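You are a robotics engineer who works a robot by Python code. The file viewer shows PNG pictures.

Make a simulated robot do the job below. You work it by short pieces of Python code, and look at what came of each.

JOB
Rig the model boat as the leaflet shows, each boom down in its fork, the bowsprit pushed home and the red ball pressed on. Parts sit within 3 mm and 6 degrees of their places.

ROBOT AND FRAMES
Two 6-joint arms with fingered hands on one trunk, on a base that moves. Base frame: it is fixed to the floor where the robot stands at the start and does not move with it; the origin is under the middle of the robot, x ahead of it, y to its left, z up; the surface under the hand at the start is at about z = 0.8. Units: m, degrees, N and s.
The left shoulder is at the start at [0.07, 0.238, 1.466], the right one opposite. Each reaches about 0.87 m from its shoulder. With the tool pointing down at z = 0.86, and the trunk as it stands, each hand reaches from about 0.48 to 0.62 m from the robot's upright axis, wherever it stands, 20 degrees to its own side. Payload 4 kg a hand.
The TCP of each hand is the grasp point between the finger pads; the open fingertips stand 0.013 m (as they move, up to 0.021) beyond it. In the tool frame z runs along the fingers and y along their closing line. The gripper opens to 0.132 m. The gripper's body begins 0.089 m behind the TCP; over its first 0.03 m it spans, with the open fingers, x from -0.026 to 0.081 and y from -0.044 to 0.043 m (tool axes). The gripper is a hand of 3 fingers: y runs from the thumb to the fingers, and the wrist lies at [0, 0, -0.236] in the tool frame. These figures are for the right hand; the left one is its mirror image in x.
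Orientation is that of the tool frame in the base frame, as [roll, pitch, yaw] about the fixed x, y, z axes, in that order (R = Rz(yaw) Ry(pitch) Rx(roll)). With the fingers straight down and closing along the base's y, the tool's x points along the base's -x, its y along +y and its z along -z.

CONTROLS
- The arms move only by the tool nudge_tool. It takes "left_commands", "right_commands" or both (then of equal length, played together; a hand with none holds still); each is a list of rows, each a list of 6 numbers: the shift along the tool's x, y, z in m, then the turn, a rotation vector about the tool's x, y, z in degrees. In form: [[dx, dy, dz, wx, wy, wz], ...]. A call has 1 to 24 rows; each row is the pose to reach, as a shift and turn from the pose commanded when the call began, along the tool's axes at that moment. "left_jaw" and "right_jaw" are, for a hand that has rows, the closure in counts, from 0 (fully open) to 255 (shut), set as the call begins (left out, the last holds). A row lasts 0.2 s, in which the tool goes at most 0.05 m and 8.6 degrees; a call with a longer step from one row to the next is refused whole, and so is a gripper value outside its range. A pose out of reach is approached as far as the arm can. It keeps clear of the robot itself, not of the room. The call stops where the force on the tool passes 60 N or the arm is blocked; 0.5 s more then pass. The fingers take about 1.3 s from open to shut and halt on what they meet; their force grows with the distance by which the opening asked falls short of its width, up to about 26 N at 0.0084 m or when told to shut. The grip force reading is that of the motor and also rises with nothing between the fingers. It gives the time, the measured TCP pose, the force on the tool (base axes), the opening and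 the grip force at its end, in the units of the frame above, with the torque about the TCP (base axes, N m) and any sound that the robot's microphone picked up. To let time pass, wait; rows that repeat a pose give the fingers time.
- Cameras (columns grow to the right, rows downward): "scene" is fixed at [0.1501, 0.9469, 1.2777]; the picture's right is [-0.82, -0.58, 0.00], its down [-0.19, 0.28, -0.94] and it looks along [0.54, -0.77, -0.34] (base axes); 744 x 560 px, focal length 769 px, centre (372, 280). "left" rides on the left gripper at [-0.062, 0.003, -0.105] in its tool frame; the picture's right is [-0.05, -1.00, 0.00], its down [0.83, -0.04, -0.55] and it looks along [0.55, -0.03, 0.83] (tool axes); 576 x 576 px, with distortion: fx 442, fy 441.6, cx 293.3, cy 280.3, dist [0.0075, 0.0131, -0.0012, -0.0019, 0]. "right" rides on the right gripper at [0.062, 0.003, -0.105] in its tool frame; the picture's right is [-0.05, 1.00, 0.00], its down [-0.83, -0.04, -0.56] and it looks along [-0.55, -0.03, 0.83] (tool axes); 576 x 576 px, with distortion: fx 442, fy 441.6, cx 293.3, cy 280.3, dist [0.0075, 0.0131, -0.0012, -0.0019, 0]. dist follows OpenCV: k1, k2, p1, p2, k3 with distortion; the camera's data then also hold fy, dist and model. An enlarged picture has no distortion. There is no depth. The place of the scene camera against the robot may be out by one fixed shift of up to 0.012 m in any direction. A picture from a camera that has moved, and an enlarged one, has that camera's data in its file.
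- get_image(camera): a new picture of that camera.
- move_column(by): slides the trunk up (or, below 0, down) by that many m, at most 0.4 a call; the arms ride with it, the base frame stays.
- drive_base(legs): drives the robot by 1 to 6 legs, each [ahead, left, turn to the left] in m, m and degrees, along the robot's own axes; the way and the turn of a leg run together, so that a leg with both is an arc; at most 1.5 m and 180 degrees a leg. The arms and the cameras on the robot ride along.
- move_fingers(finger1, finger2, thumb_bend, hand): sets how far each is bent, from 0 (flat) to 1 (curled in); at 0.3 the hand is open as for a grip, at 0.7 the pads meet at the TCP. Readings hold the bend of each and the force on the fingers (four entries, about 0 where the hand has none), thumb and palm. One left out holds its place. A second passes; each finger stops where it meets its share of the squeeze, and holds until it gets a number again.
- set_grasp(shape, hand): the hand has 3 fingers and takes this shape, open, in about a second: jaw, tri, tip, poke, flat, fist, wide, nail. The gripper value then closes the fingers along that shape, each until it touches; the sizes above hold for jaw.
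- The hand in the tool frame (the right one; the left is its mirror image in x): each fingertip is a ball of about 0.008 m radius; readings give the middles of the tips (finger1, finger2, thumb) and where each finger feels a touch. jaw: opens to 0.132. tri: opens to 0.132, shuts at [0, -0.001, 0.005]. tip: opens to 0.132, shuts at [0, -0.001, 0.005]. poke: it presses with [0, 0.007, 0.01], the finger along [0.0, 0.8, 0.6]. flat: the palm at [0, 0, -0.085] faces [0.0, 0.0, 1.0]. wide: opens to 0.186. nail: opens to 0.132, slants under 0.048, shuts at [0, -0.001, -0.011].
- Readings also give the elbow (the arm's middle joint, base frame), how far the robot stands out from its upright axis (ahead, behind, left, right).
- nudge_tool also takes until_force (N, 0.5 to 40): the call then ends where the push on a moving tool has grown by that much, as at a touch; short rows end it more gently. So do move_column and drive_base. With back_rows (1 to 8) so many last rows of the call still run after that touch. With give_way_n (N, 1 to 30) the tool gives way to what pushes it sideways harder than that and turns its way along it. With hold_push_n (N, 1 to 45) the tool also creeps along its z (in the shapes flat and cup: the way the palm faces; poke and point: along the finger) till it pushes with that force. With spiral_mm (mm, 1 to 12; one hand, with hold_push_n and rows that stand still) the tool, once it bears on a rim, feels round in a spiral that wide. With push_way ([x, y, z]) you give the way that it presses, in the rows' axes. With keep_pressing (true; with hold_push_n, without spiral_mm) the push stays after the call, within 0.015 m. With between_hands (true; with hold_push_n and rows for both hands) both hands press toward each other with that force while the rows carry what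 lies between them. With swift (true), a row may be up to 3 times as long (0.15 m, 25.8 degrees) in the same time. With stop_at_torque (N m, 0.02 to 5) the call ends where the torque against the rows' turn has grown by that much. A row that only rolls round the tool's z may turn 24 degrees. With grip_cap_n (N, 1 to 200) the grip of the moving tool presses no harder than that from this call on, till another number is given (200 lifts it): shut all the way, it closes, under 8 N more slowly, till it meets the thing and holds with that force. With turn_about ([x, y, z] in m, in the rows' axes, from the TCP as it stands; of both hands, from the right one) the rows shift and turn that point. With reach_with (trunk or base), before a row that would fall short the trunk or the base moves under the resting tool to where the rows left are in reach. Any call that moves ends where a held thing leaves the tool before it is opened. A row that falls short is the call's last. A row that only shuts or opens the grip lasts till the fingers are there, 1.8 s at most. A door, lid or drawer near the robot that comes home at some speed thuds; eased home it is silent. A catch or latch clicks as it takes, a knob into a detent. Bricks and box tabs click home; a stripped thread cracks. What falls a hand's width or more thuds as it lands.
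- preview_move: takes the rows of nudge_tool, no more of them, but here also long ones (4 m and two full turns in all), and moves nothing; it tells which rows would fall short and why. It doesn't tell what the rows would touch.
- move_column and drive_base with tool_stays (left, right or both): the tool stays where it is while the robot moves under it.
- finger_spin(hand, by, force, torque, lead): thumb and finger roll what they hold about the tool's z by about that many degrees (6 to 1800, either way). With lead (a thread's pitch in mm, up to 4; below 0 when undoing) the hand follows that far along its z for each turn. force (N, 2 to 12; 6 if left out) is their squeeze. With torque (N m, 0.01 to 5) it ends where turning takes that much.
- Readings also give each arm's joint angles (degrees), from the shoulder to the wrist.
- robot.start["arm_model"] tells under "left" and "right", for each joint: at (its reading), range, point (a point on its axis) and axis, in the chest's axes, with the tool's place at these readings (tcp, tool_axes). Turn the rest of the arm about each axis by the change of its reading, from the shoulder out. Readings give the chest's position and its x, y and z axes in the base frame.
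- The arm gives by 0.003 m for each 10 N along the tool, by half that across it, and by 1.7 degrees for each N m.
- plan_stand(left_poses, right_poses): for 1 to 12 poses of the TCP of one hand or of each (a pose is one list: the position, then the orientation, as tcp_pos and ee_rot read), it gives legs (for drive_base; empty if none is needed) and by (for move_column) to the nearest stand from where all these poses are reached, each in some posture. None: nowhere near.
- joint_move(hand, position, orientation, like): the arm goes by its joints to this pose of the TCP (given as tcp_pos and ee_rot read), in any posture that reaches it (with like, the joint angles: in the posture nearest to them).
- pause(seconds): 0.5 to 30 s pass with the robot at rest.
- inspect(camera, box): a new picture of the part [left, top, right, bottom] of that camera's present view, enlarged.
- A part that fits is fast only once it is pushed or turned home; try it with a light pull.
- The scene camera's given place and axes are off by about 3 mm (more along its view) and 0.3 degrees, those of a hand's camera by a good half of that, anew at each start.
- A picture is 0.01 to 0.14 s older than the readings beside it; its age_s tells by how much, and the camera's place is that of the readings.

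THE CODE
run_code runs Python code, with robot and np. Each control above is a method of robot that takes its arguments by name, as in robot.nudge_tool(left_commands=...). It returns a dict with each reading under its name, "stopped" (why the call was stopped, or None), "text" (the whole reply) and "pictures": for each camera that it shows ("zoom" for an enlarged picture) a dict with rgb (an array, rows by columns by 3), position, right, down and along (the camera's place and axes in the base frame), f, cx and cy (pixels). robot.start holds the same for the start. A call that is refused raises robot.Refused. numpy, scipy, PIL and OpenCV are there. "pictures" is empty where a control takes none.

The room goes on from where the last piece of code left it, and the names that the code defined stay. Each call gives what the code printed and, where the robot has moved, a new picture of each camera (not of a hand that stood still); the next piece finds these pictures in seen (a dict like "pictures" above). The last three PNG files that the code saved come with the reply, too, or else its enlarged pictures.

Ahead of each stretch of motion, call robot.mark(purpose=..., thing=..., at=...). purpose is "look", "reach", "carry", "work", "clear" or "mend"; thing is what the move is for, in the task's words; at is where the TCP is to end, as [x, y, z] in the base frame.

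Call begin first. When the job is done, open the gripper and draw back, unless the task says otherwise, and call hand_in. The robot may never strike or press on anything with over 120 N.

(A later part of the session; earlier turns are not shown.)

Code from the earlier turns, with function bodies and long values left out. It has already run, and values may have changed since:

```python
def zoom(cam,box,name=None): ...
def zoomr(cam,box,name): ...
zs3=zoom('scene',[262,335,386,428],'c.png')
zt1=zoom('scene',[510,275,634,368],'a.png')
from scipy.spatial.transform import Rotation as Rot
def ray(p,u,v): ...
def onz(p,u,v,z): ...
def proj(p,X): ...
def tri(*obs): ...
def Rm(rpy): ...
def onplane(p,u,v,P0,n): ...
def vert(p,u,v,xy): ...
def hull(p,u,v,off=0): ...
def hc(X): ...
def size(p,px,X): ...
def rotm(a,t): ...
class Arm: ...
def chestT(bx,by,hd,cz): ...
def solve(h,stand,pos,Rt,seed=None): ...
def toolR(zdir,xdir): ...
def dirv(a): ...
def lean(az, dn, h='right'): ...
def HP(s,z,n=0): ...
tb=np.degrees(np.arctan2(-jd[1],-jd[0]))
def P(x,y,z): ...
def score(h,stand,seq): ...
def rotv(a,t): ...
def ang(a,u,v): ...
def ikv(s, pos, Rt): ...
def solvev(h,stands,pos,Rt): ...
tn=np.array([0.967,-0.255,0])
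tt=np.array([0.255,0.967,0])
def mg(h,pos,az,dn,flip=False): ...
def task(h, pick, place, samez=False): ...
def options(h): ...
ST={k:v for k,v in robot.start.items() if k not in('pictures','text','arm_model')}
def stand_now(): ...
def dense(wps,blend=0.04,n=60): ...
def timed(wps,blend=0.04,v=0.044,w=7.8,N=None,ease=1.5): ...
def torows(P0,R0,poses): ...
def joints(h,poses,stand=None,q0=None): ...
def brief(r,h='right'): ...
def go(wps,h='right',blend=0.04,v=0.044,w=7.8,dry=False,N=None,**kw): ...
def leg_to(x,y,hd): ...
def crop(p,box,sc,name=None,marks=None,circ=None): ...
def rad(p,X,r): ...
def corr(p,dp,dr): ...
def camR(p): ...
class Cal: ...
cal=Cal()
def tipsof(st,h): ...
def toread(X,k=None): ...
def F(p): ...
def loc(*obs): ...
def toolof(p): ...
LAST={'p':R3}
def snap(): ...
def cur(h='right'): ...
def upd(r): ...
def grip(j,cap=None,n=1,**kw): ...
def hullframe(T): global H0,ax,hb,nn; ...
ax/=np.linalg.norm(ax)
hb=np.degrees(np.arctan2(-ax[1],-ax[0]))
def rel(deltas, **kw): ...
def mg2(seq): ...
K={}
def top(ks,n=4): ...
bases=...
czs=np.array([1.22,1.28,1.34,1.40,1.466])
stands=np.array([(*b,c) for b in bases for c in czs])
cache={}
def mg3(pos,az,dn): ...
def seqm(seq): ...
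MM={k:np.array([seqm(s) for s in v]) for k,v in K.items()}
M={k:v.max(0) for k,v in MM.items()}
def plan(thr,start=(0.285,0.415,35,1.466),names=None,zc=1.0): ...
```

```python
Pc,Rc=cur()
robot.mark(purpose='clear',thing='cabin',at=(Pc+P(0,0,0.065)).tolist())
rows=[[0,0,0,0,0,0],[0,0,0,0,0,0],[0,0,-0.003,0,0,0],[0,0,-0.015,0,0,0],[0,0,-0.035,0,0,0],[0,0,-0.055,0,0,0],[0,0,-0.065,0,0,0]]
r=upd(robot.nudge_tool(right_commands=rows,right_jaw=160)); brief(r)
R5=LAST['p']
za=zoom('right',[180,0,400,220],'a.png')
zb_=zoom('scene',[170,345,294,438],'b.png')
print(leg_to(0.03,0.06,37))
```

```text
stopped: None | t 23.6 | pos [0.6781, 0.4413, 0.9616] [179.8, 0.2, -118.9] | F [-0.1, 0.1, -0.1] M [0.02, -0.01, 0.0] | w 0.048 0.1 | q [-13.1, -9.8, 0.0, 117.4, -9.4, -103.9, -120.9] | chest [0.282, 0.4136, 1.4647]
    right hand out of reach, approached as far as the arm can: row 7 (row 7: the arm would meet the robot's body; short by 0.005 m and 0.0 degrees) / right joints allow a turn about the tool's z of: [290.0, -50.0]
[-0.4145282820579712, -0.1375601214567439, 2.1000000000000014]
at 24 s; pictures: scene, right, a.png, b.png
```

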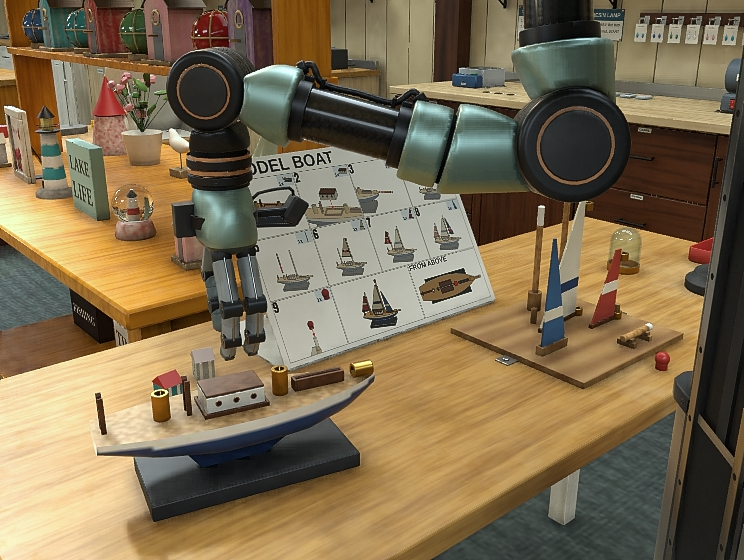

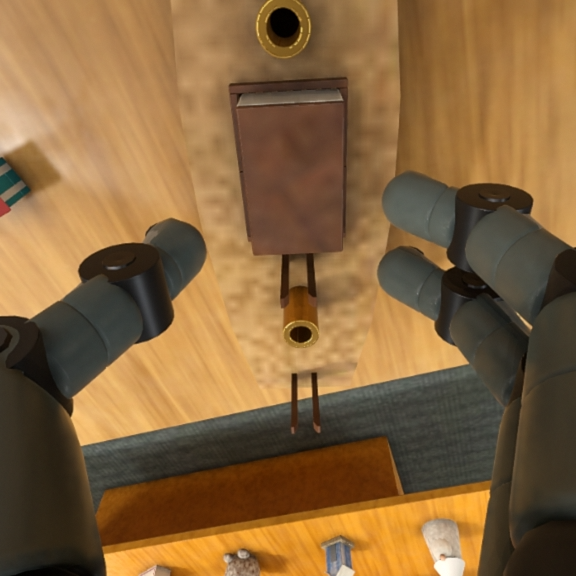

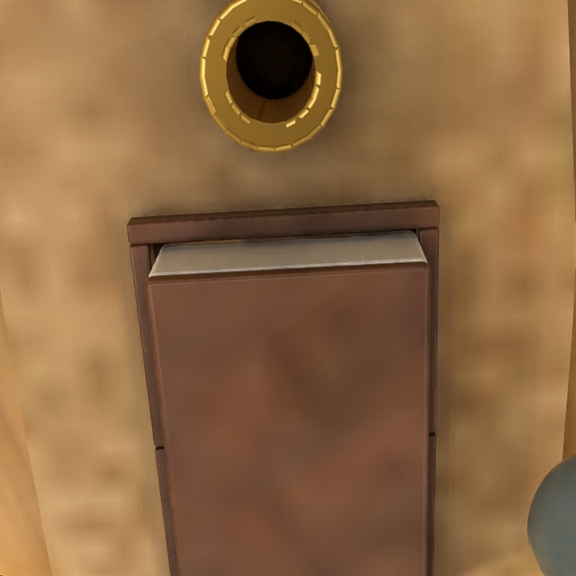

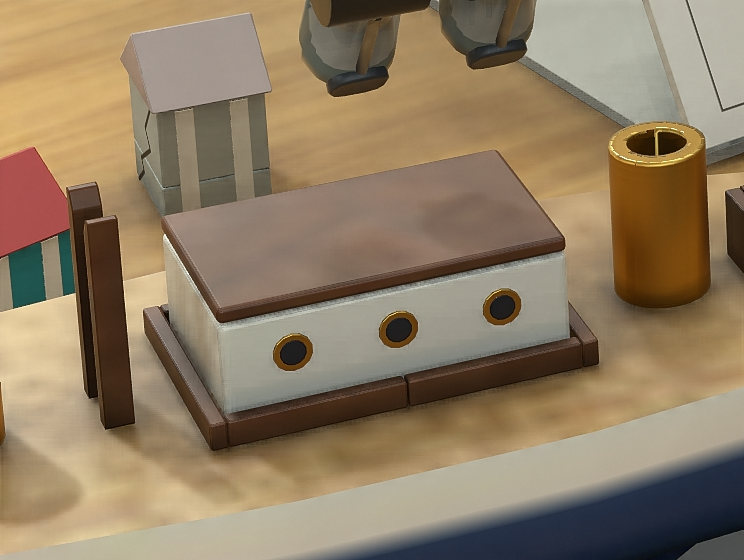

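```python
def mapto(stand,pose):
    c1,R1_=chestT(*stand); c0,R0_=chestT(*stand_now()); return (c0+R0_@R1_.T@(pose[0]-c1),R0_@R1_.T@pose[1])
def preview_at(stand,poses):
    t=robot.preview_move(right_commands=torows(*cur(),[mapto(stand,p) for p in poses]))['text']; print('\n'.join(l for l in t.split('\n') if 'fingertips' not in l))
SB=(0.03,0.06,37,1.465)
preview_at(SB,[(P(0.45,0.0,0.96),lean(tb+175,90)),(P(0.426,-0.143,0.9),lean(tb+180,90)),(P(0.426,-0.143,0.828),lean(tb+180,90)),(P(0.426,-0.143,0.9),lean(tb+180,90)),(P(0.45,0.1,0.93),lean(tb+175,90)),(HP(0.22,0.9),lean(hb+180,90)),(HP(0.168,0.895),lean(hb+180,90)),(HP(0.18,0.96),lean(hb+180,90))])
zq=zoom('scene',[590,305,690,380],'a.png')
```

```text
every row is in reach
at 24 s; pictures: scene, a.png
```

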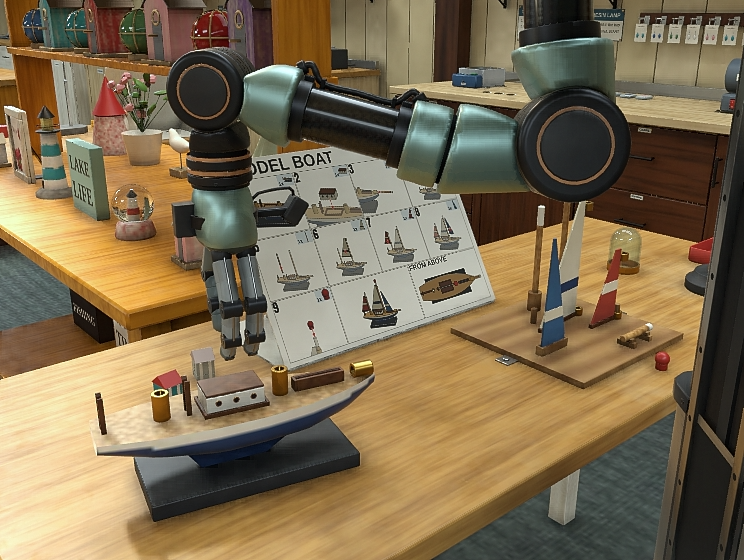

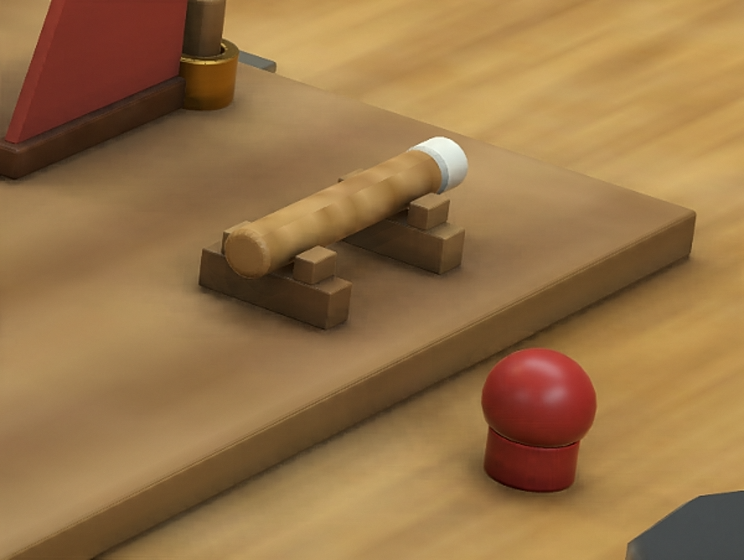

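```python
robot.mark(purpose='reach',thing='bowsprit',at=[0.42,0.10,0.96])
STAND=2
r=upd(robot.drive_base(legs=[leg_to(*SB[:3])])); brief(r); print(ST['robot x, y, heading'],cur()[0])
R6=LAST['p']
print(proj(F(R6),[HP(0.147,0.891),HP(0.124,0.891),HP(0.04,0.9106)]))
```

```text
stopped: None | t 26.1 | pos [0.4228, 0.1013, 0.9623] [179.8, 0.5, -116.1] | F [0.1, -0.5, 0.7] M [0.04, -0.02, -0.02] | w 0.048 0.1 | q [-13.1, -9.7, 0.0, 117.4, -9.4, -103.8, -120.9] | chest [0.0278, 0.0533, 1.4651]
[0.0328, 0.0562, 37.5] [0.4225 0.1025 0.9622]
[[214.2687 511.8239]
 [217.3364 527.9395]
 [223.7362 604.5928]]
at 26 s; pictures: scene, right, left
```

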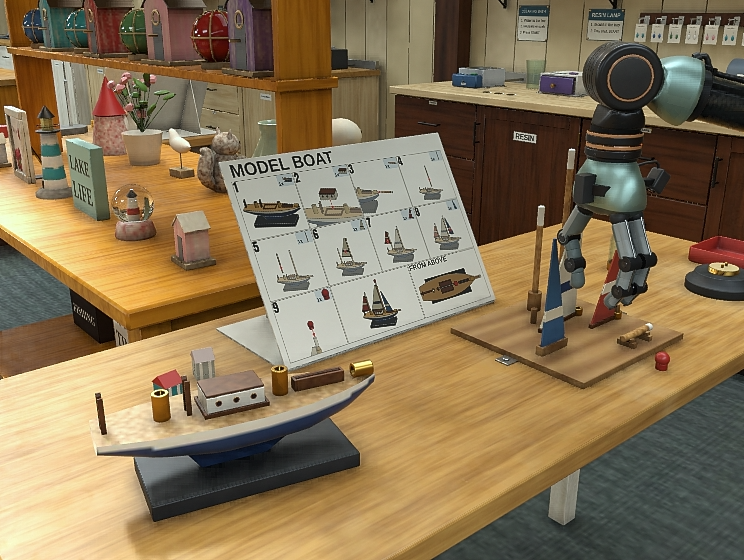

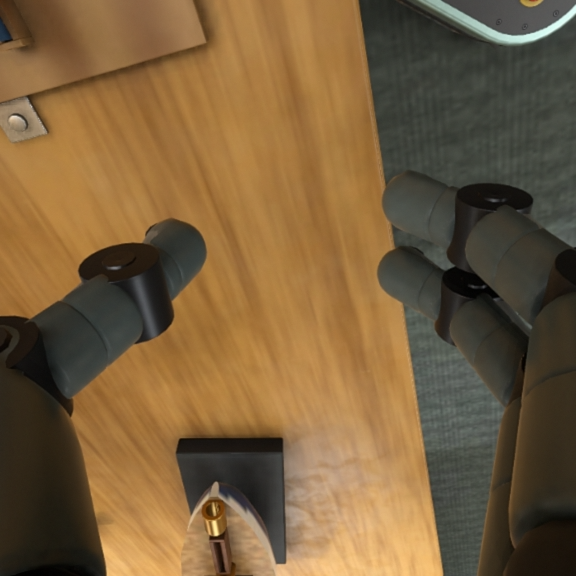

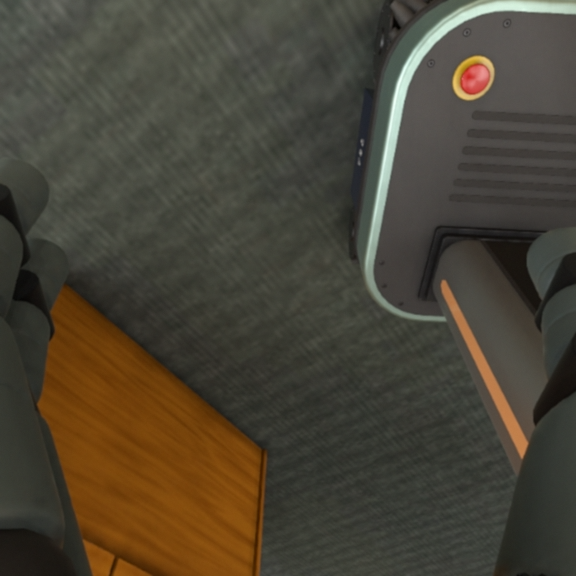

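```python
z6a=zoom('right',[170,470,266,566],'a.png')
z6b=zoom('right',[0,0,220,220],'b.png')
z6c=zoom('right',[165,420,309,564],'c.png')
print(proj(F(z6a),[HP(0.1464,0.8905)]))
r=upd(robot.set_grasp(shape='tip',hand='right')); brief(r); print(ST['right_fingertips'],ST['right_bend'])
```

```text
[266.4712 250.4357]
stopped: None | t 27.0 | pos [0.4248, 0.1059, 0.9617] [179.6, 0.1, -116.1] | F [0.7, 0.0, 0.7] M [-0.01, 0.0, 0.02] | w 0.1261 0.0 | q [-13.1, -9.7, 0.0, 117.4, -9.4, -103.9, -120.9] | chest [0.0315, 0.0593, 1.4659]
[[0.0115, 0.0721, 0.0054], [-0.0117, 0.0719, 0.0058], [0.0001, -0.075, 0.0043]] [0.31, 0.31, 0.32]
at 27 s; pictures: scene, right, a.png, b.png, c.png
```

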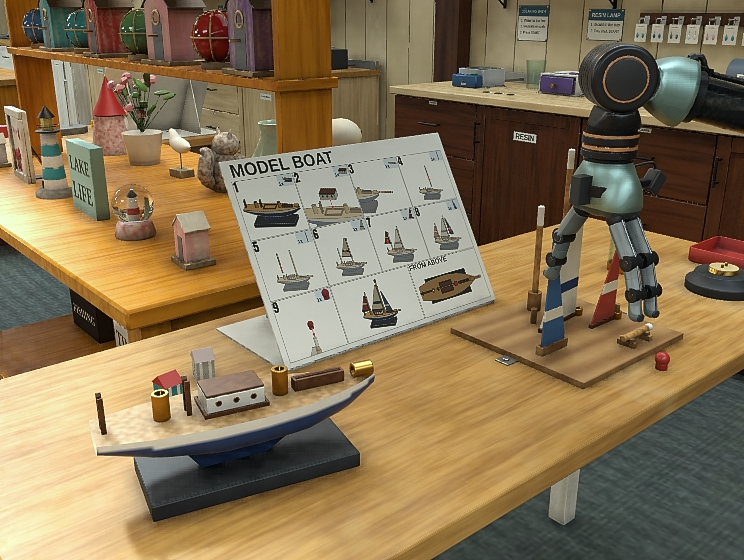

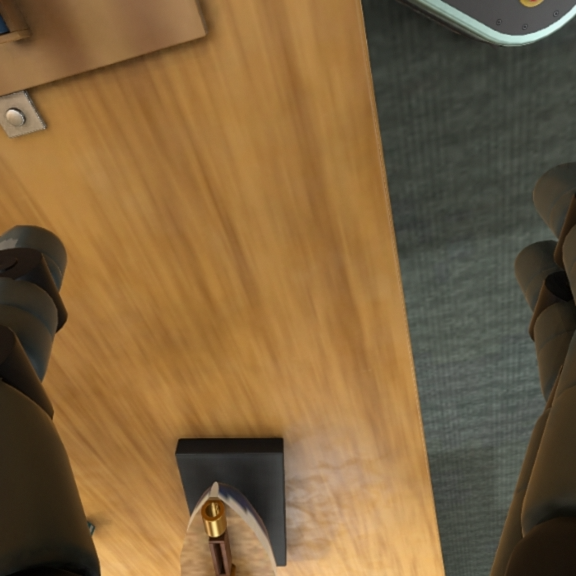

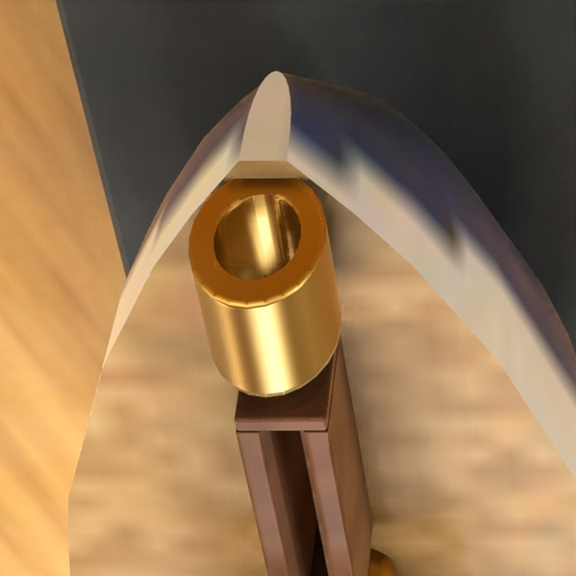

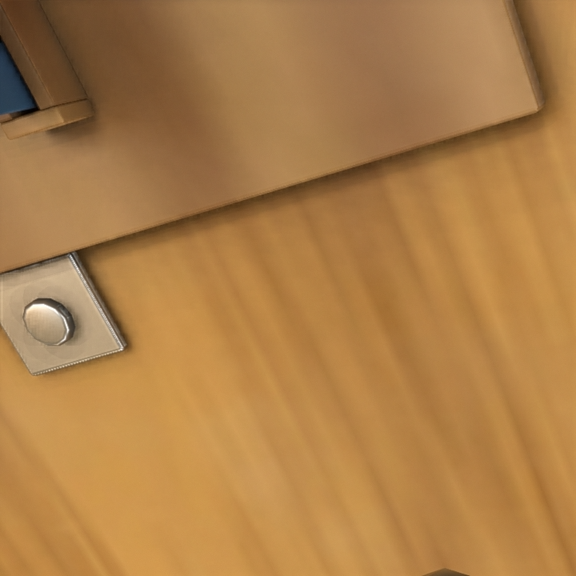

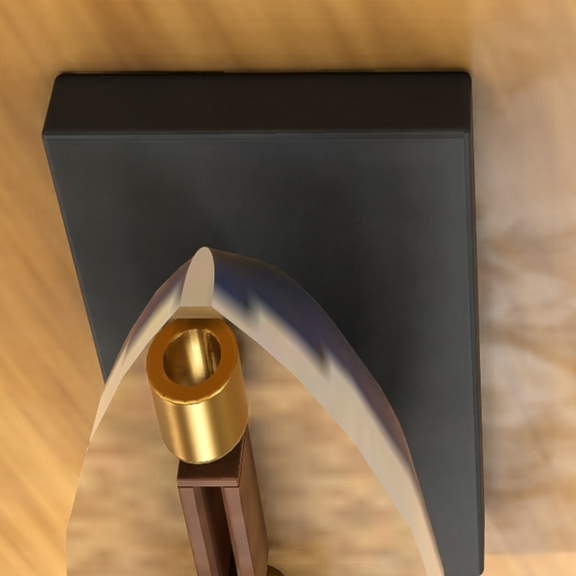

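```python
snap()
BS=P(0.431,-0.122,0.828)
w=[(BS-0.012*tn+0.03*tt+P(0,0,0.075),lean(tb+178,90)),(BS-0.006*tn+P(0,0,0.04),lean(tb+180,90))]
go(w,dry=True)
robot.mark(purpose='reach',thing='bowsprit',at=BS.tolist())
r=go(w,right_jaw=200); print(ST['right_fingertips'],ST['right_bend'],cur()[0])
```

```text
8 rows; min margin 12.2 max dq [5. 9. 5. 8. 8. 3.]
[[ -15.   -9.  118.   -8. -103. -121.   12.]
 [ -23.    8.  120.    8.  -97. -116.   18.]
 [ -33.   27.  120.   22.  -84. -110.   24.]
 [ -40.   37.  113.   29.  -69. -112.   26.]
 [ -41.   36.  111.   29.  -67. -114.   25.]]
every row is in reach
right fingertips at the last pose, as now bent (base frame): [[0.35, -0.115, 0.864], [0.357, -0.092, 0.864], [0.496, -0.144, 0.864]]
stopped: None | t 30.0 | pos [0.4225, -0.1223, 0.8688] [179.8, -0.1, -105.5] | F [-0.6, 0.4, -0.1] M [0.01, -0.01, -0.01] | w 0.029 0.1 | q [-40.6, 37.4, 0.0, 110.9, 30.3, -67.0, -113.5] | chest [0.0312, 0.0572, 1.4649]
    right joints allow a turn about the tool's z of: [280.0, -50.0]
[[0.0121, 0.0224, 0.0047], [-0.0116, 0.0216, 0.0056], [-0.0004, -0.0219, 0.0041]] [0.62, 0.62, 0.61] [ 0.4237 -0.1222  0.8684]
at 30 s; pictures: scene, right
```

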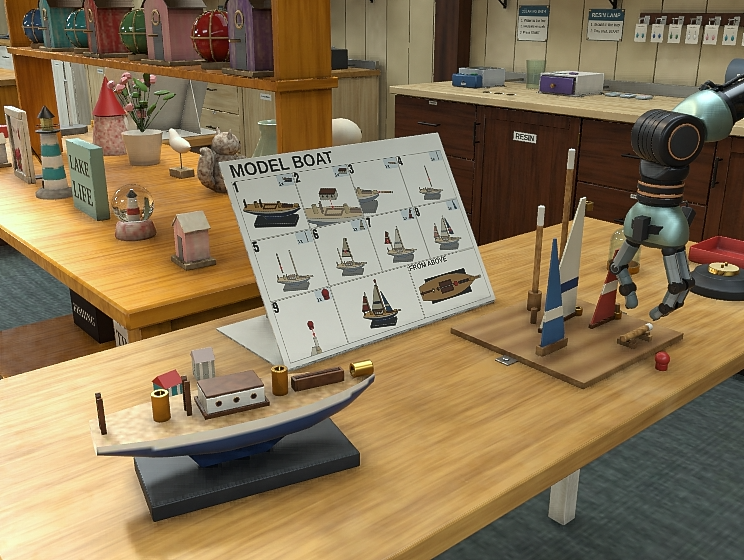

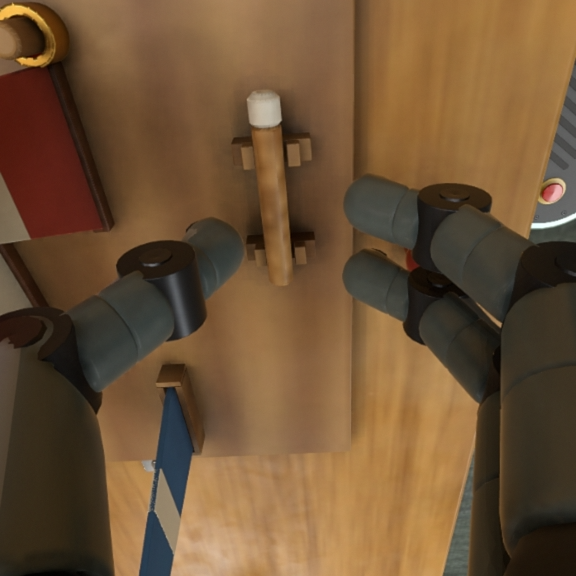

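```python
R7=LAST['p']
z7a=zoom('right',[215,80,325,190],'a.png')
z7b=zoom('right',[225,200,335,310],'b.png')
z7c=zoom('right',[0,0,250,250],'c.png')
z7d=zoom('right',[120,340,260,480])
```

```text
at 30 s; pictures: a.png, b.png, c.png
```

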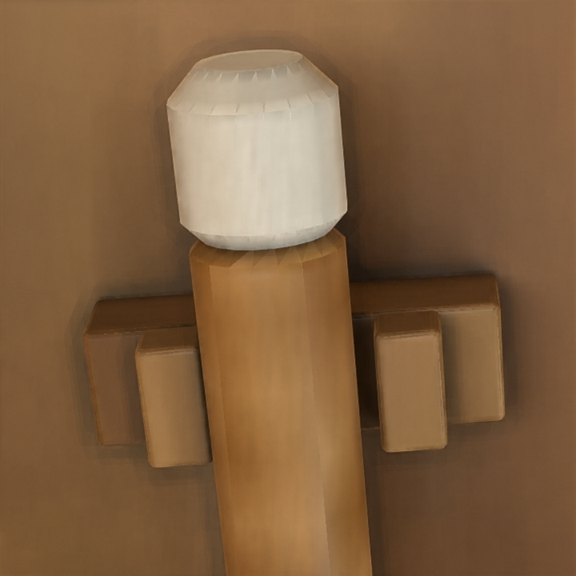

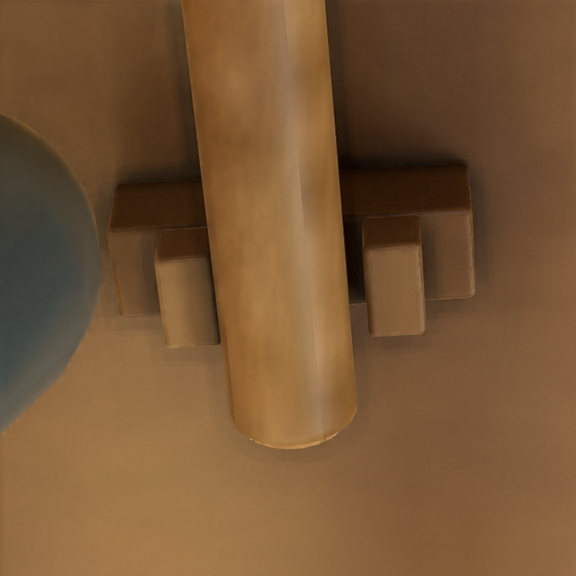

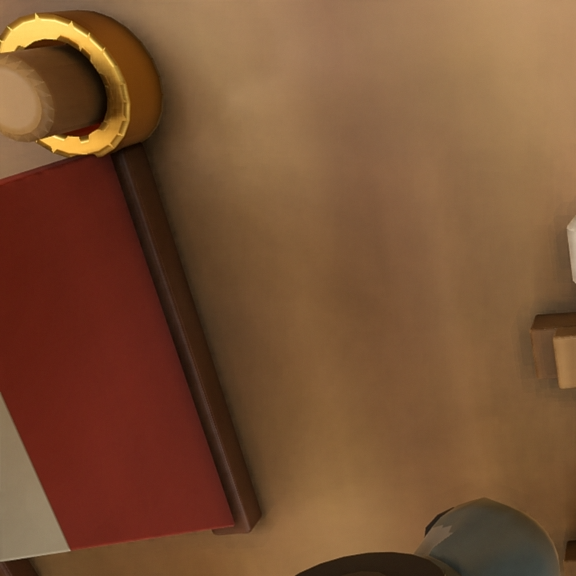

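```python
for n,ob in {'b2a':[(zq,443,238),(z7a,504,420)],'b2b':[(zq,464,229),(z7a,501,306)],'b2bot':[(zq,461,265),(z7a,495,275)],'b1a':[(zq,329,294),(z7b,474,298)],'b1b':[(zq,351,284),(z7b,471,210)],'b1bot':[(zq,348,320),(z7b,467,165)],
  'b1far':[(zq,202,249),(z7b,120,316)],'ch2':[(zq,429,208),(z7a,447,448)],'ch1':[(zq,314,263),(z7b,425,334)],'rboomtop':[(zt1,492,303),(z7c,250,531)],'rboombot':[(zt1,491,324),(z7c,261,513)],'rpeg':[(zt1,647,172),(z7c,13,97)]}.items():
    for o_ in ob: cal.add(n,*o_)
cal.solve(0.0005,False); cal.solve(0.002,False)
G={k:toread(v[0]) for k,v in cal.err.items()}
tt=G['b1a']-G['b2a']; tt[2]=0; tt/=np.linalg.norm(tt); print(np.degrees(np.arctan2(tt[1],tt[0])))
tt=dirv(75); tn=dirv(-15); tb=75; tl=tt
def tc(X): return np.array([X@tn,X@tt,X[2]])
def TP(n,t,z): return tn*n+tt*t+P(0,0,z)
for k in ['b2a','b2b','b2bot','b1a','b1b','b1bot','b1far','ch2','ch1','rboomtop','rboombot','rpeg','peg','maintop','miztop','mizhold']: print(k,tc(G[k]),cal.err[k][1])
zb0=G['b1a'][2]+0.005
for n,p,uv in [('white end',z7a,(248,62)),('cap L',z7a,(181,224)),('cap R',z7a,(347,210)),('rod L',z7b,(233,420)),('rod R',z7b,(356,412)),('rod L',z7a,(190,252)),('rod R',z7a,(346,236))]: print(n,tc(onz(F(p),*uv,zb0)))
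print('plain end',tc(loc((zq,246,255),(z7b,295,422))))
print('hand',tc(cur()[0]))
```

```text
cost 20.3 scene [  6.1  -8.7 -10.6] [-0.26 -0.05 -0.01] hand [0.3 0.8 0.1] [ 0.07 -0.17 -0.06] odo [ 0.1  0.2  0.   0.  -0.1  0.  -0.  -0.  -0. ]
cost 19.5 scene [ 4.6 -6.8 -9.8] [-0.25 -0.06  0.01] hand [ 0.4  0.6 -0. ] [ 0.05 -0.15 -0.05] odo [ 0.6  1.4  0.6 -0.1 -0.8  0.4  0.   0.   0. ]
75.40699260340975
b2a [ 0.4337 -0.0175  0.818 ] [np.float64(0.1), np.float64(0.1)]
b2b [ 0.4337 -0.0252  0.8178] [np.float64(0.1), np.float64(0.1)]
b2bot [ 0.4336 -0.0252  0.8102] [np.float64(0.1), np.float64(0.1)]
b1a [0.4334 0.0227 0.8178] [np.float64(0.0), np.float64(0.0)]
b1b [0.4334 0.015  0.8177] [np.float64(0.0), np.float64(0.0)]
b1bot [0.4333 0.015  0.8102] [np.float64(0.1), np.float64(0.1)]
b1far [0.4612 0.0227 0.8177] [np.float64(0.1), np.float64(0.1)]
ch2 [ 0.4376 -0.0176  0.8231] [np.float64(0.0), np.float64(0.0)]
ch1 [0.4374 0.0226 0.8229] [np.float64(0.1), np.float64(0.1)]
rboomtop [0.5148 0.0068 0.8163] [np.float64(0.2), np.float64(0.2)]
rboombot [0.5148 0.0063 0.8104] [np.float64(0.2), np.float64(0.2)]
rpeg [ 0.5174 -0.0614  0.834 ] [np.float64(0.1), np.float64(0.1)]
peg [0.5861 0.0564 0.835 ] [np.float64(0.2), np.float64(0.2)]
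maintop [ 0.6211 -0.0523  1.0611] [np.float64(0.1), np.float64(0.1), np.float64(0.1)]
miztop [0.6215 0.0121 0.981 ] [np.float64(0.0), np.float64(0.0), np.float64(0.1)]
mizhold [0.621  0.012  0.8413] [np.float64(0.2), np.float64(0.3), np.float64(0.1)]
white end [ 0.4485 -0.0423  0.8228]
cap L [ 0.4537 -0.033   0.8228]
cap R [ 0.4431 -0.0332  0.8228]
rod L [0.4528 0.0297 0.8228]
rod R [0.4431 0.0295 0.8228]
rod L [ 0.4533 -0.0313  0.8228]
rod R [ 0.4433 -0.0316  0.8228]
plain end [0.4477 0.0298 0.8232]
hand [ 0.4409 -0.0084  0.8684]
at 30 s; pictures: none, as the robot has not moved
```

```python
def Rz(a): return Rot.from_euler('z',a,degrees=True).as_matrix()
BAZ=75.3
Rb=lean(BAZ+180+27.5,90)
rodT=np.array([-0.0062,0,0.0045])
RP=TP(0.4481,-0.0065,0.8226)
tgt=RP-Rb@rodT
print('rod dir in tool',Rb.T@(-dirv(BAZ)))
for n,t in [('f1',(0.012,0.033,0.005)),('f2',(-0.012,0.022,0.005)),('th',(0,-0.022,0.004)),('f2 shut',(-0.012,0.0115,0.005)),('th shut',(0,-0.0125,0.004)),('thk',(0,-0.049,-0.045)),('cam',(0.081,-0.012,-0.089))]: print(n,tc(tgt+Rb@np.array(t)))
w=[(tgt+P(0,0,0.02),Rb),(tgt+P(0,0,0.003),Rb)]
go(w,blend=0.008,v=0.015,dry=True)
robot.mark(purpose='reach',thing='bowsprit',at=tgt.tolist())
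r=upd(robot.move_fingers(finger1=0.55,hand='right')); print(ST['right_fingertips'],ST['right_bend'],ST['right_shape'])
r=go(w,blend=0.008,v=0.015); print(ST['right_fingertips'],ST['right_bend'])
Pc,Rc=cur(); print(tc(Pc+Rc@rodT)-tc(RP))
R8=LAST['p']
za=zoom('right',[150,110,450,410],'a.png'); zb_=zoom('scene',[580,280,704,373],'b.png')
```

```text
rod dir in tool [0.887  0.4617 0.    ]
f1 [ 0.4274 -0.038   0.8221]
f2 [ 0.4259 -0.0116  0.8221]
th [ 0.4705 -0.0017  0.8231]
f2 shut [ 0.4352 -0.0067  0.8221]
th shut [ 0.462  -0.0062  0.8231]
thk [0.4943 0.0109 0.8721]
cam [ 0.4994 -0.078   0.9161]
6 rows; min margin 23.7 max dq [1. 2. 3. 1. 1. 9.]
[[ -41.   37.  111.   30.  -67. -116.   25.]
 [ -40.   36.  109.   30.  -66. -124.   26.]
 [ -39.   35.  106.   30.  -65. -142.   27.]
 [ -37.   33.  103.   29.  -64. -148.   24.]
 [ -37.   32.  102.   28.  -64. -148.   24.]]
every row is in reach
right fingertips at the last pose, as now bent (base frame): [[0.414, -0.146, 0.825], [0.409, -0.123, 0.825], [0.455, -0.124, 0.826]]
[[0.0117, 0.0322, 0.0052], [-0.0116, 0.0216, 0.0056], [-0.0004, -0.0219, 0.0041]] [0.56, 0.62, 0.61] fingers
stopped: None | t 32.3 | pos [0.4326, -0.1293, 0.8311] [-179.9, -0.1, -77.2] | F [0.1, 0.8, -1.2] M [0.01, -0.02, -0.02] | w 0.0412 0.0 | q [-36.3, 32.5, 0.0, 101.7, 28.6, -63.8, -148.3] | chest [0.0311, 0.0574, 1.4649]
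    right joints allow a turn about the tool's z of: [320.0, -20.0]
[[0.0117, 0.0322, 0.0052], [-0.0116, 0.0216, 0.0056], [-0.0004, -0.0219, 0.0041]] [0.55, 0.62, 0.61]
[-0.0001  0.0002  0.0025]
at 32 s; pictures: scene, right, a.png, b.png
```

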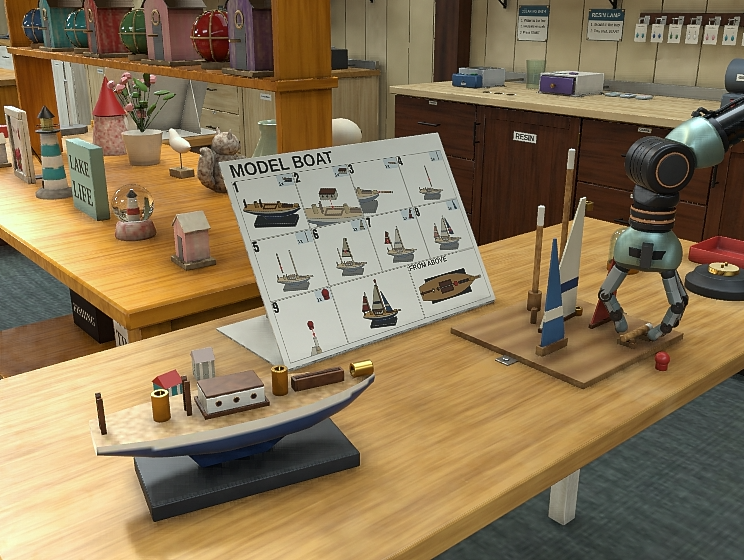

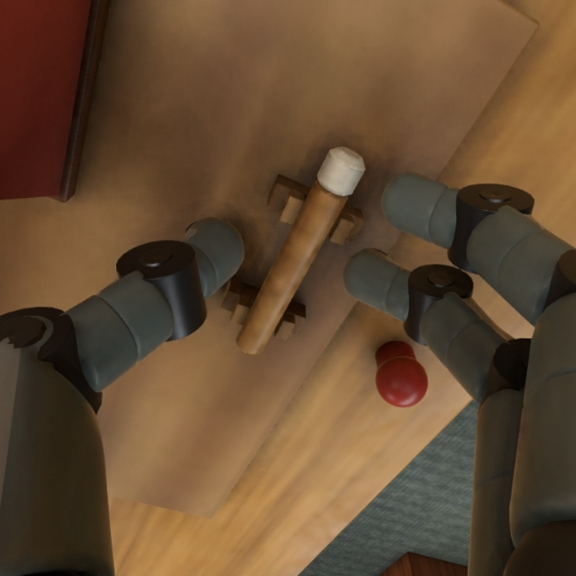

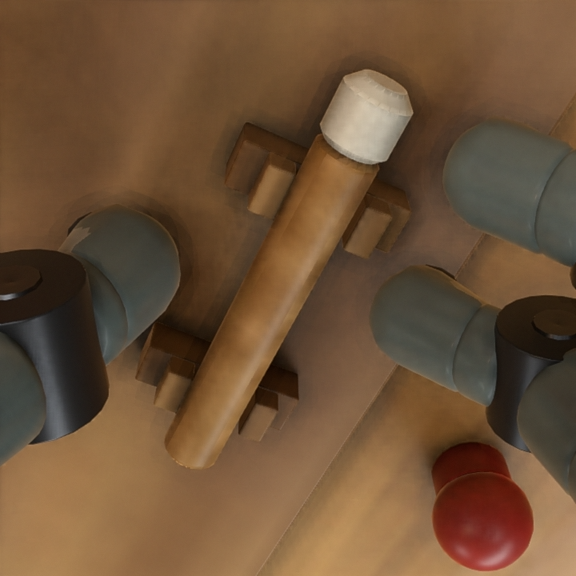

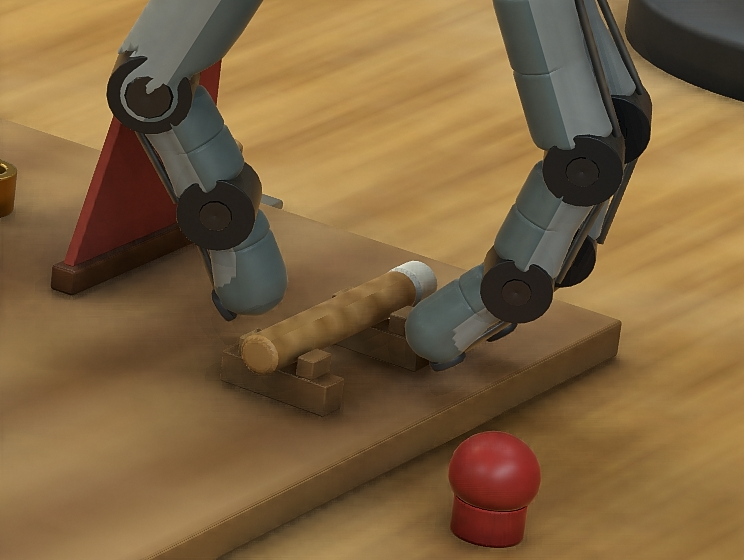

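```python
crop(zb_,(180,220,520,400),2,'a.png',[(251,280,36),(439,330,33)])
crop(za,(0,100,576,576),1.25,'b.png',[(123,262,56),(424,316,53),(503,176,58),(483,520,50)])
z8a,z8s=za,zb_
for n,a,b in [('thumb',(251,280),(123,262)),('f2',(439,330),(424,316)),('ball',(494.5,472),(483,520))]:
    X,e=tri((F(zb_),*a),(F(za),*b)); print(n,tc(X),Rc.T@(X-Pc),e,X)
print(proj(F(za),[G['ch2'],G['ch1']]))
```

```text
thumb [ 0.4711 -0.003   0.826 ] [ 0.0017 -0.022   0.0036] [0.0001, 0.0001] [ 0.4543 -0.1249  0.826 ]
f2 [ 0.426  -0.0129  0.8251] [-0.0106  0.0225  0.0044] [0.0001, 0.0001] [ 0.4081 -0.1228  0.8251]
ball [0.3858 0.029  0.815 ] [-0.0665  0.0385  0.0145] [0.0003, 0.0003] [ 0.3802 -0.0718  0.815 ]
[[369.9274 257.8147]
 [261.0012 441.8676]]
at 32 s; pictures: a.png, b.png
```

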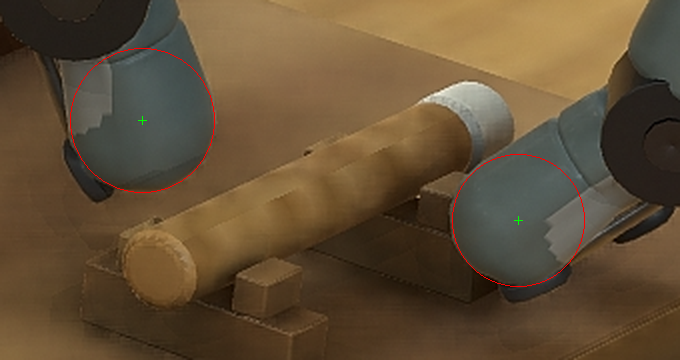

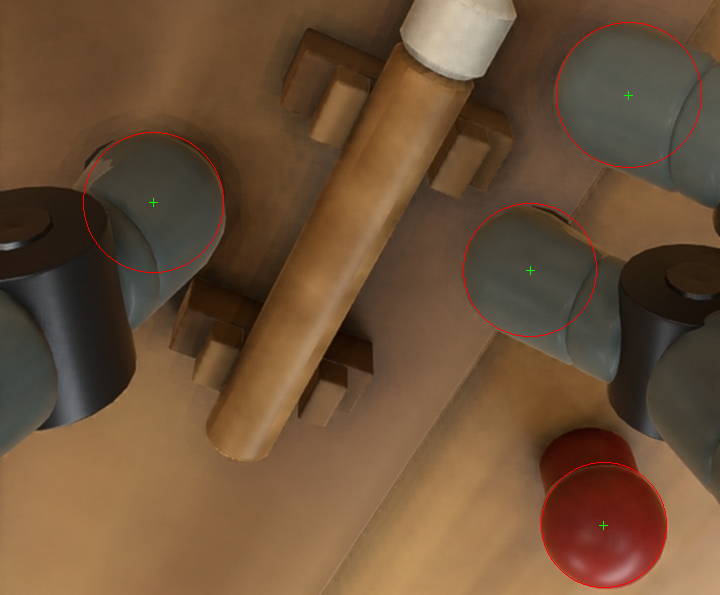

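```python
TOFF=np.array([0.0015,0.0003,-0.0006])
BALL=np.array([0.3802,-0.0718,0.815])
r=rel([P(0,0,-0.0015),P(0,0,-0.003)],grip_cap_n=10)
r=upd(robot.move_fingers(finger2=0.72,thumb_bend=0.72,hand='right')); brief(r); print(ST['right_finger forces'],ST['right_fingertips'],ST['right_bend'])
za=zoom('right',[150,110,450,410],'a.png'); zb_=zoom('scene',[580,280,704,373],'b.png')
```

```text
stopped: None | t 32.9 | pos [0.4325, -0.1299, 0.8278] [-179.9, -0.2, -77.3] | F [1.0, -0.6, -0.6] M [0.02, -0.03, 0.03] | w 0.0412 0.0 | q [-36.0, 32.1, 0.0, 101.0, 28.5, -63.5, -148.6] | chest [0.0311, 0.0572, 1.4649]
    right joints allow a turn about the tool's z of: [320.0, -20.0]
   moved (hull axes) [-0.6142 -0.2247 -1.667 ]
stopped: None | t 34.2 | pos [0.433, -0.1297, 0.828] [-179.9, -0.2, -77.3] | F [1.0, 0.9, 0.8] M [-0.01, 0.0, 0.02] | w 0.0267 3.9 | q [-36.0, 32.1, 0.0, 101.1, 28.5, -63.5, -148.6] | chest [0.0314, 0.0573, 1.4649]
[0.0, 2.8, 0.0, 0.0, 4.6, 0.1] [[0.0117, 0.0322, 0.0052], [-0.0121, 0.012, 0.0057], [-0.0004, -0.0077, 0.0038]] [0.55, 0.68, 0.71]
at 34 s; pictures: scene, right, a.png, b.png
```

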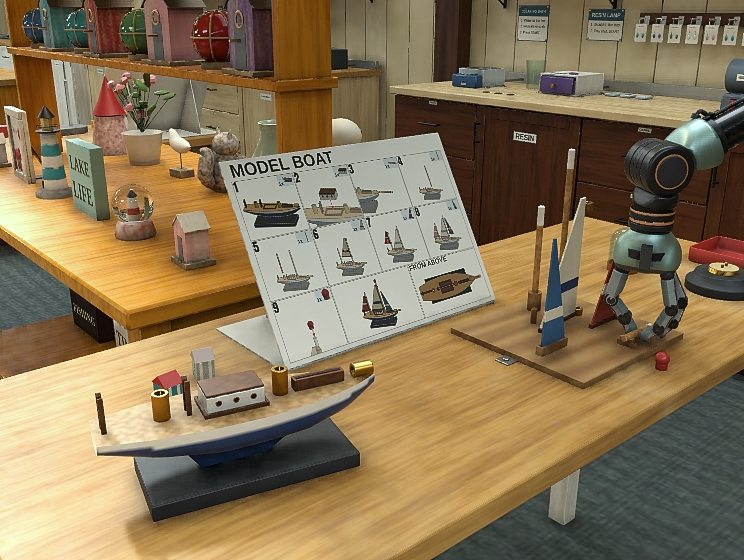

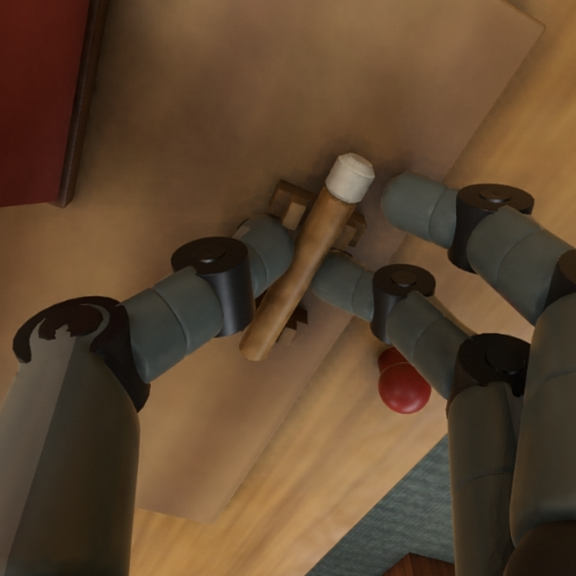

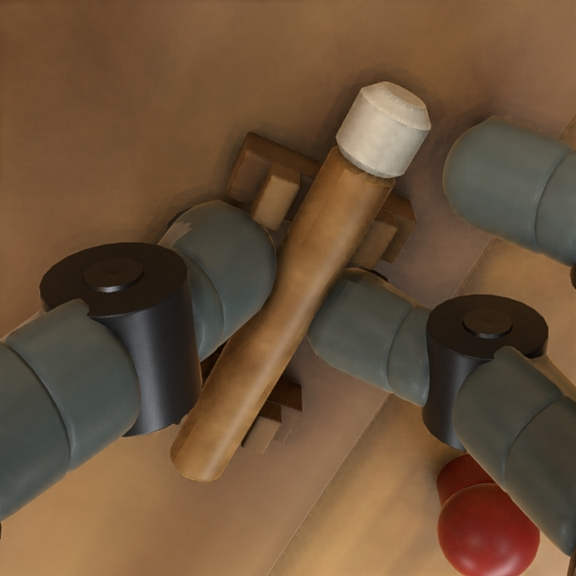

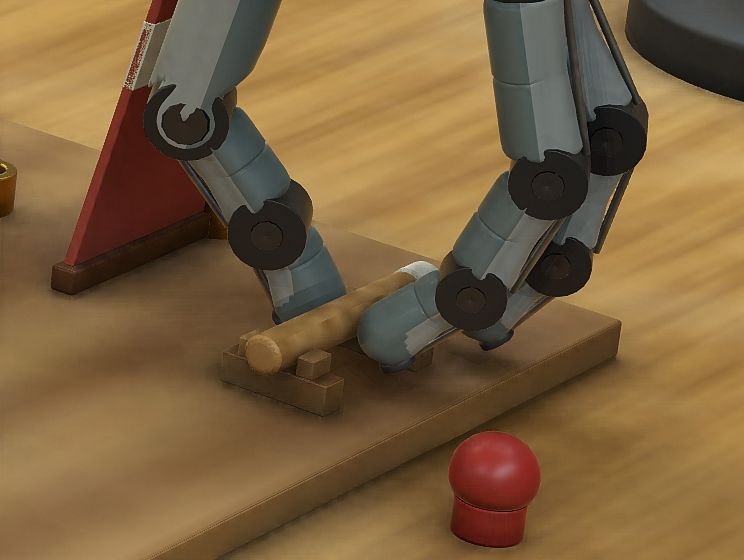

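```python
robot.mark(purpose='carry',thing='bowsprit',at=HP(0.19,0.896).tolist())
r=rel([P(0,0,0.002),P(0,0,0.007),P(0,0,0.014)-0.001*tn,P(0,0,0.022)-0.004*tn])
print(ST['right_finger forces'],ST['right_fingertips'],ST['right_bend'])
za=zoom('right',[150,110,450,410],'a.png'); zb_=zoom('scene',[580,270,704,363],'b.png')
```

```text
stopped: None | t 35.5 | pos [0.4278, -0.1297, 0.8483] [-180.0, -0.2, -77.3] | F [-0.4, -0.4, -0.2] M [0.01, -0.01, -0.02] | w 0.0226 6.1 | q [-38.8, 35.1, 0.0, 106.3, 29.5, -65.0, -144.9] | chest [0.0311, 0.0571, 1.4649]
    right joints allow a turn about the tool's z of: [310.0, -20.0]
   moved (hull axes) [ 2.6522 -4.1592 19.5947]
[0.3, 5.4, 0.0, 0.1, 5.6, 0.0] [[0.012, 0.0328, 0.0056], [-0.012, 0.0159, 0.0058], [0.0, -0.0032, 0.0032]] [0.55, 0.65, 0.73]
at 35 s; pictures: scene, right, a.png, b.png
```

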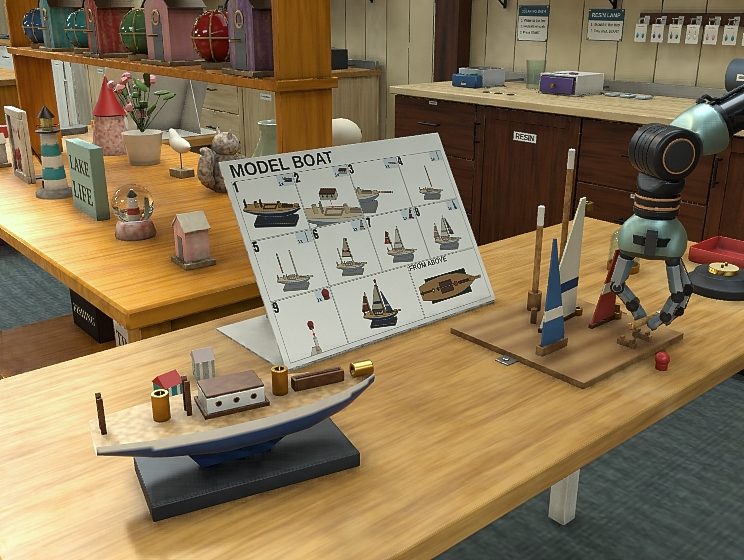

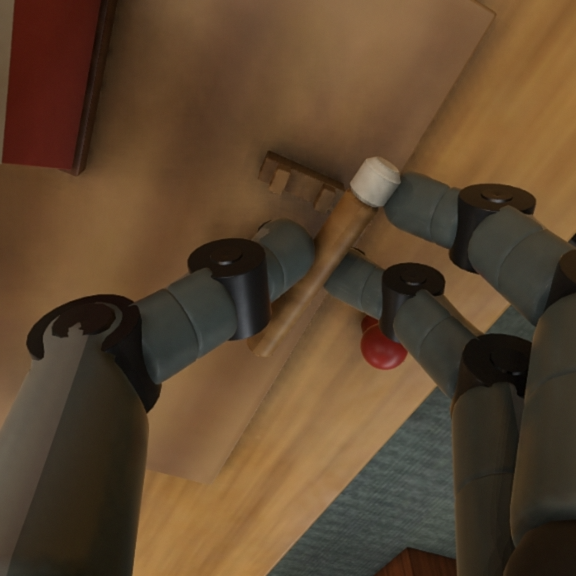

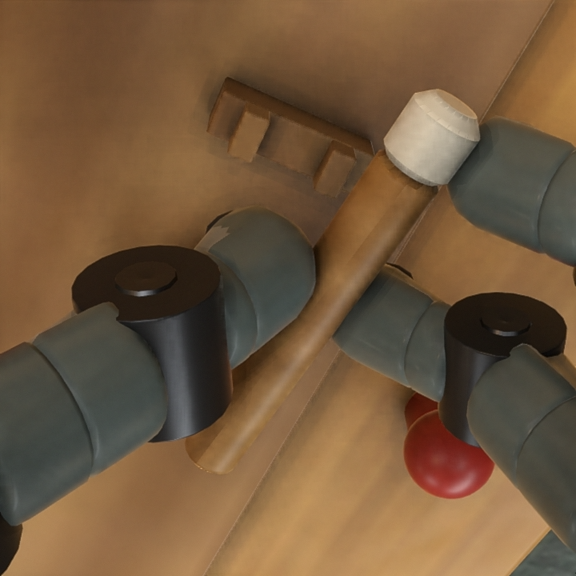

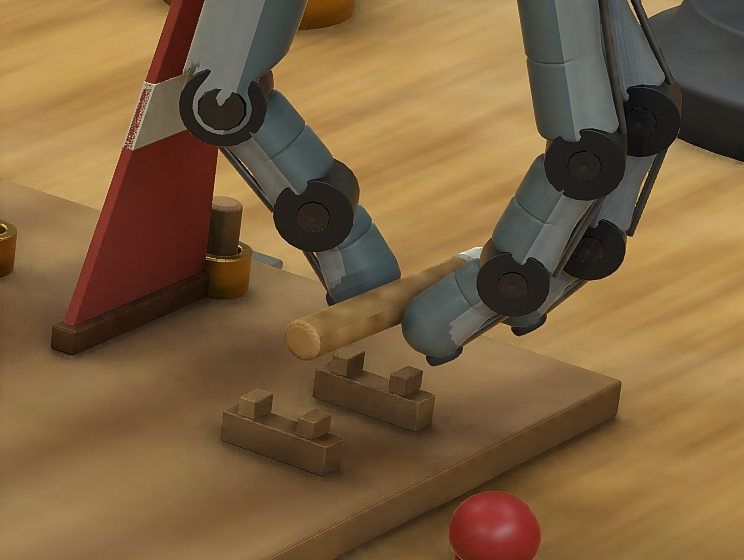

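```python
from scipy.ndimage import map_coordinates, gaussian_filter
def edge(p,a,b,w=5,n=40,show=False):
    im=gaussian_filter(p['rgb'].astype(float),(0.8,0.8,0)); a=np.array(a,float); b=np.array(b,float); d=(b-a)/np.linalg.norm(b-a); m=np.array([-d[1],d[0]])
    ts=np.linspace(0,1,n); os_=np.arange(-w,w+0.01,0.25); pts=a+(b-a)*ts[:,None]
    X=pts[:,None,:]+os_[None,:,None]*m
    pr=np.stack([map_coordinates(im[...,c],[X[...,1]-0.5,X[...,0]-0.5],order=1,mode='nearest') for c in range(3)],-1)
    g=np.linalg.norm(np.gradient(pr,axis=1),axis=-1); best=(-1,0,0)
    g=g/(g.max(1,keepdims=True)+1.0)
    for o0 in os_:
        ii=np.clip(np.round((o0+(os_[:,None]-o0)*ts[None]+w)*4).astype(int),0,len(os_)-1); sc=g[np.arange(n)[None],ii].sum(1); j=sc.argmax()
        if sc[j]>best[0]: best=(sc[j],o0,os_[j])
    if show: print('edge',round(best[0]/n,2),best[1:])
    return a+best[1]*m,b+best[2]*m
def planeof(p,a,b):
    q=F(p); o,d1=ray(q,*a); _,d2=ray(q,*b); n=np.cross(d1,d2); return o,n/np.linalg.norm(n)
def axisplane(p,e1,e2,w=5):
    o,n1=planeof(p,*edge(p,*e1,w=w,show=True)); _,n2=planeof(p,*edge(p,*e2,w=w,show=True))
    if n1@n2<0: n2=-n2
    n=n1+n2; return o,n/np.linalg.norm(n),np.linalg.norm(n1-n2)/2
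def axis2(A,B,near):
    d=np.cross(A[1],B[1]); d/=np.linalg.norm(d)
    X=np.linalg.solve(np.array([A[1],B[1],d]),[A[1]@A[0],B[1]@B[0],d@near]); return X,d
A=axisplane(za,((372,160),(320,240)),((436,197),(240,460)),w=7)
B=axisplane(zb_,((305,318),(450,260)),((318,356),(398,324)))
Pc,Rc=cur(); X,d=axis2(A,B,Pc); d*=np.sign(d@tt)
o_,r_=ray(F(zb_),302,341); t_=np.linalg.lstsq(np.stack([d,-r_],1),o_-X,rcond=None)[0]; E=X+d*t_[0]
o_,r_=ray(F(za),452,108); t2=np.linalg.lstsq(np.stack([d,-r_],1),o_-X,rcond=None)[0]
print(tc(X),tc(d),'plain end',tc(E),t_[0],'cap end',t2[0])
print('two-view end',tc(loc((zb_,302,341),(za,210,452))))
rodE=Rc.T@(E-Pc); rodD=Rc.T@d; print(rodE,rodD,np.degrees(np.arctan2(rodD[1],rodD[0])))
G={k:toread(v[0]) for k,v in cal.err.items()}
H0=G['mainsock']-0.04*ax
print('tube',hull(F(zs3),541,213),hull(F(zs3),653,191))
```

```text
edge 0.67 (np.float64(0.25), np.float64(1.0))
edge 0.62 (np.float64(1.25), np.float64(-0.25))
edge 0.7 (np.float64(-2.0), np.float64(-0.25))
edge 0.83 (np.float64(1.0), np.float64(0.75))
[ 0.4379 -0.0119  0.8448] [ 0.0762  0.9967 -0.0263] plain end [0.4408 0.0262 0.8438] 0.03819870018945364 cap end -0.03233904788366361
two-view end [0.4409 0.0259 0.8435]
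[-0.0369 -0.0129  0.0039] [-0.8477 -0.5299  0.0246] -147.99124903112983
tube (array([0.6132, 0.3265, 0.8907]), np.float64(0.1237)) (array([0.6022, 0.3065, 0.8904]), np.float64(0.1466))
at 35 s; pictures: none, as the robot has not moved
```

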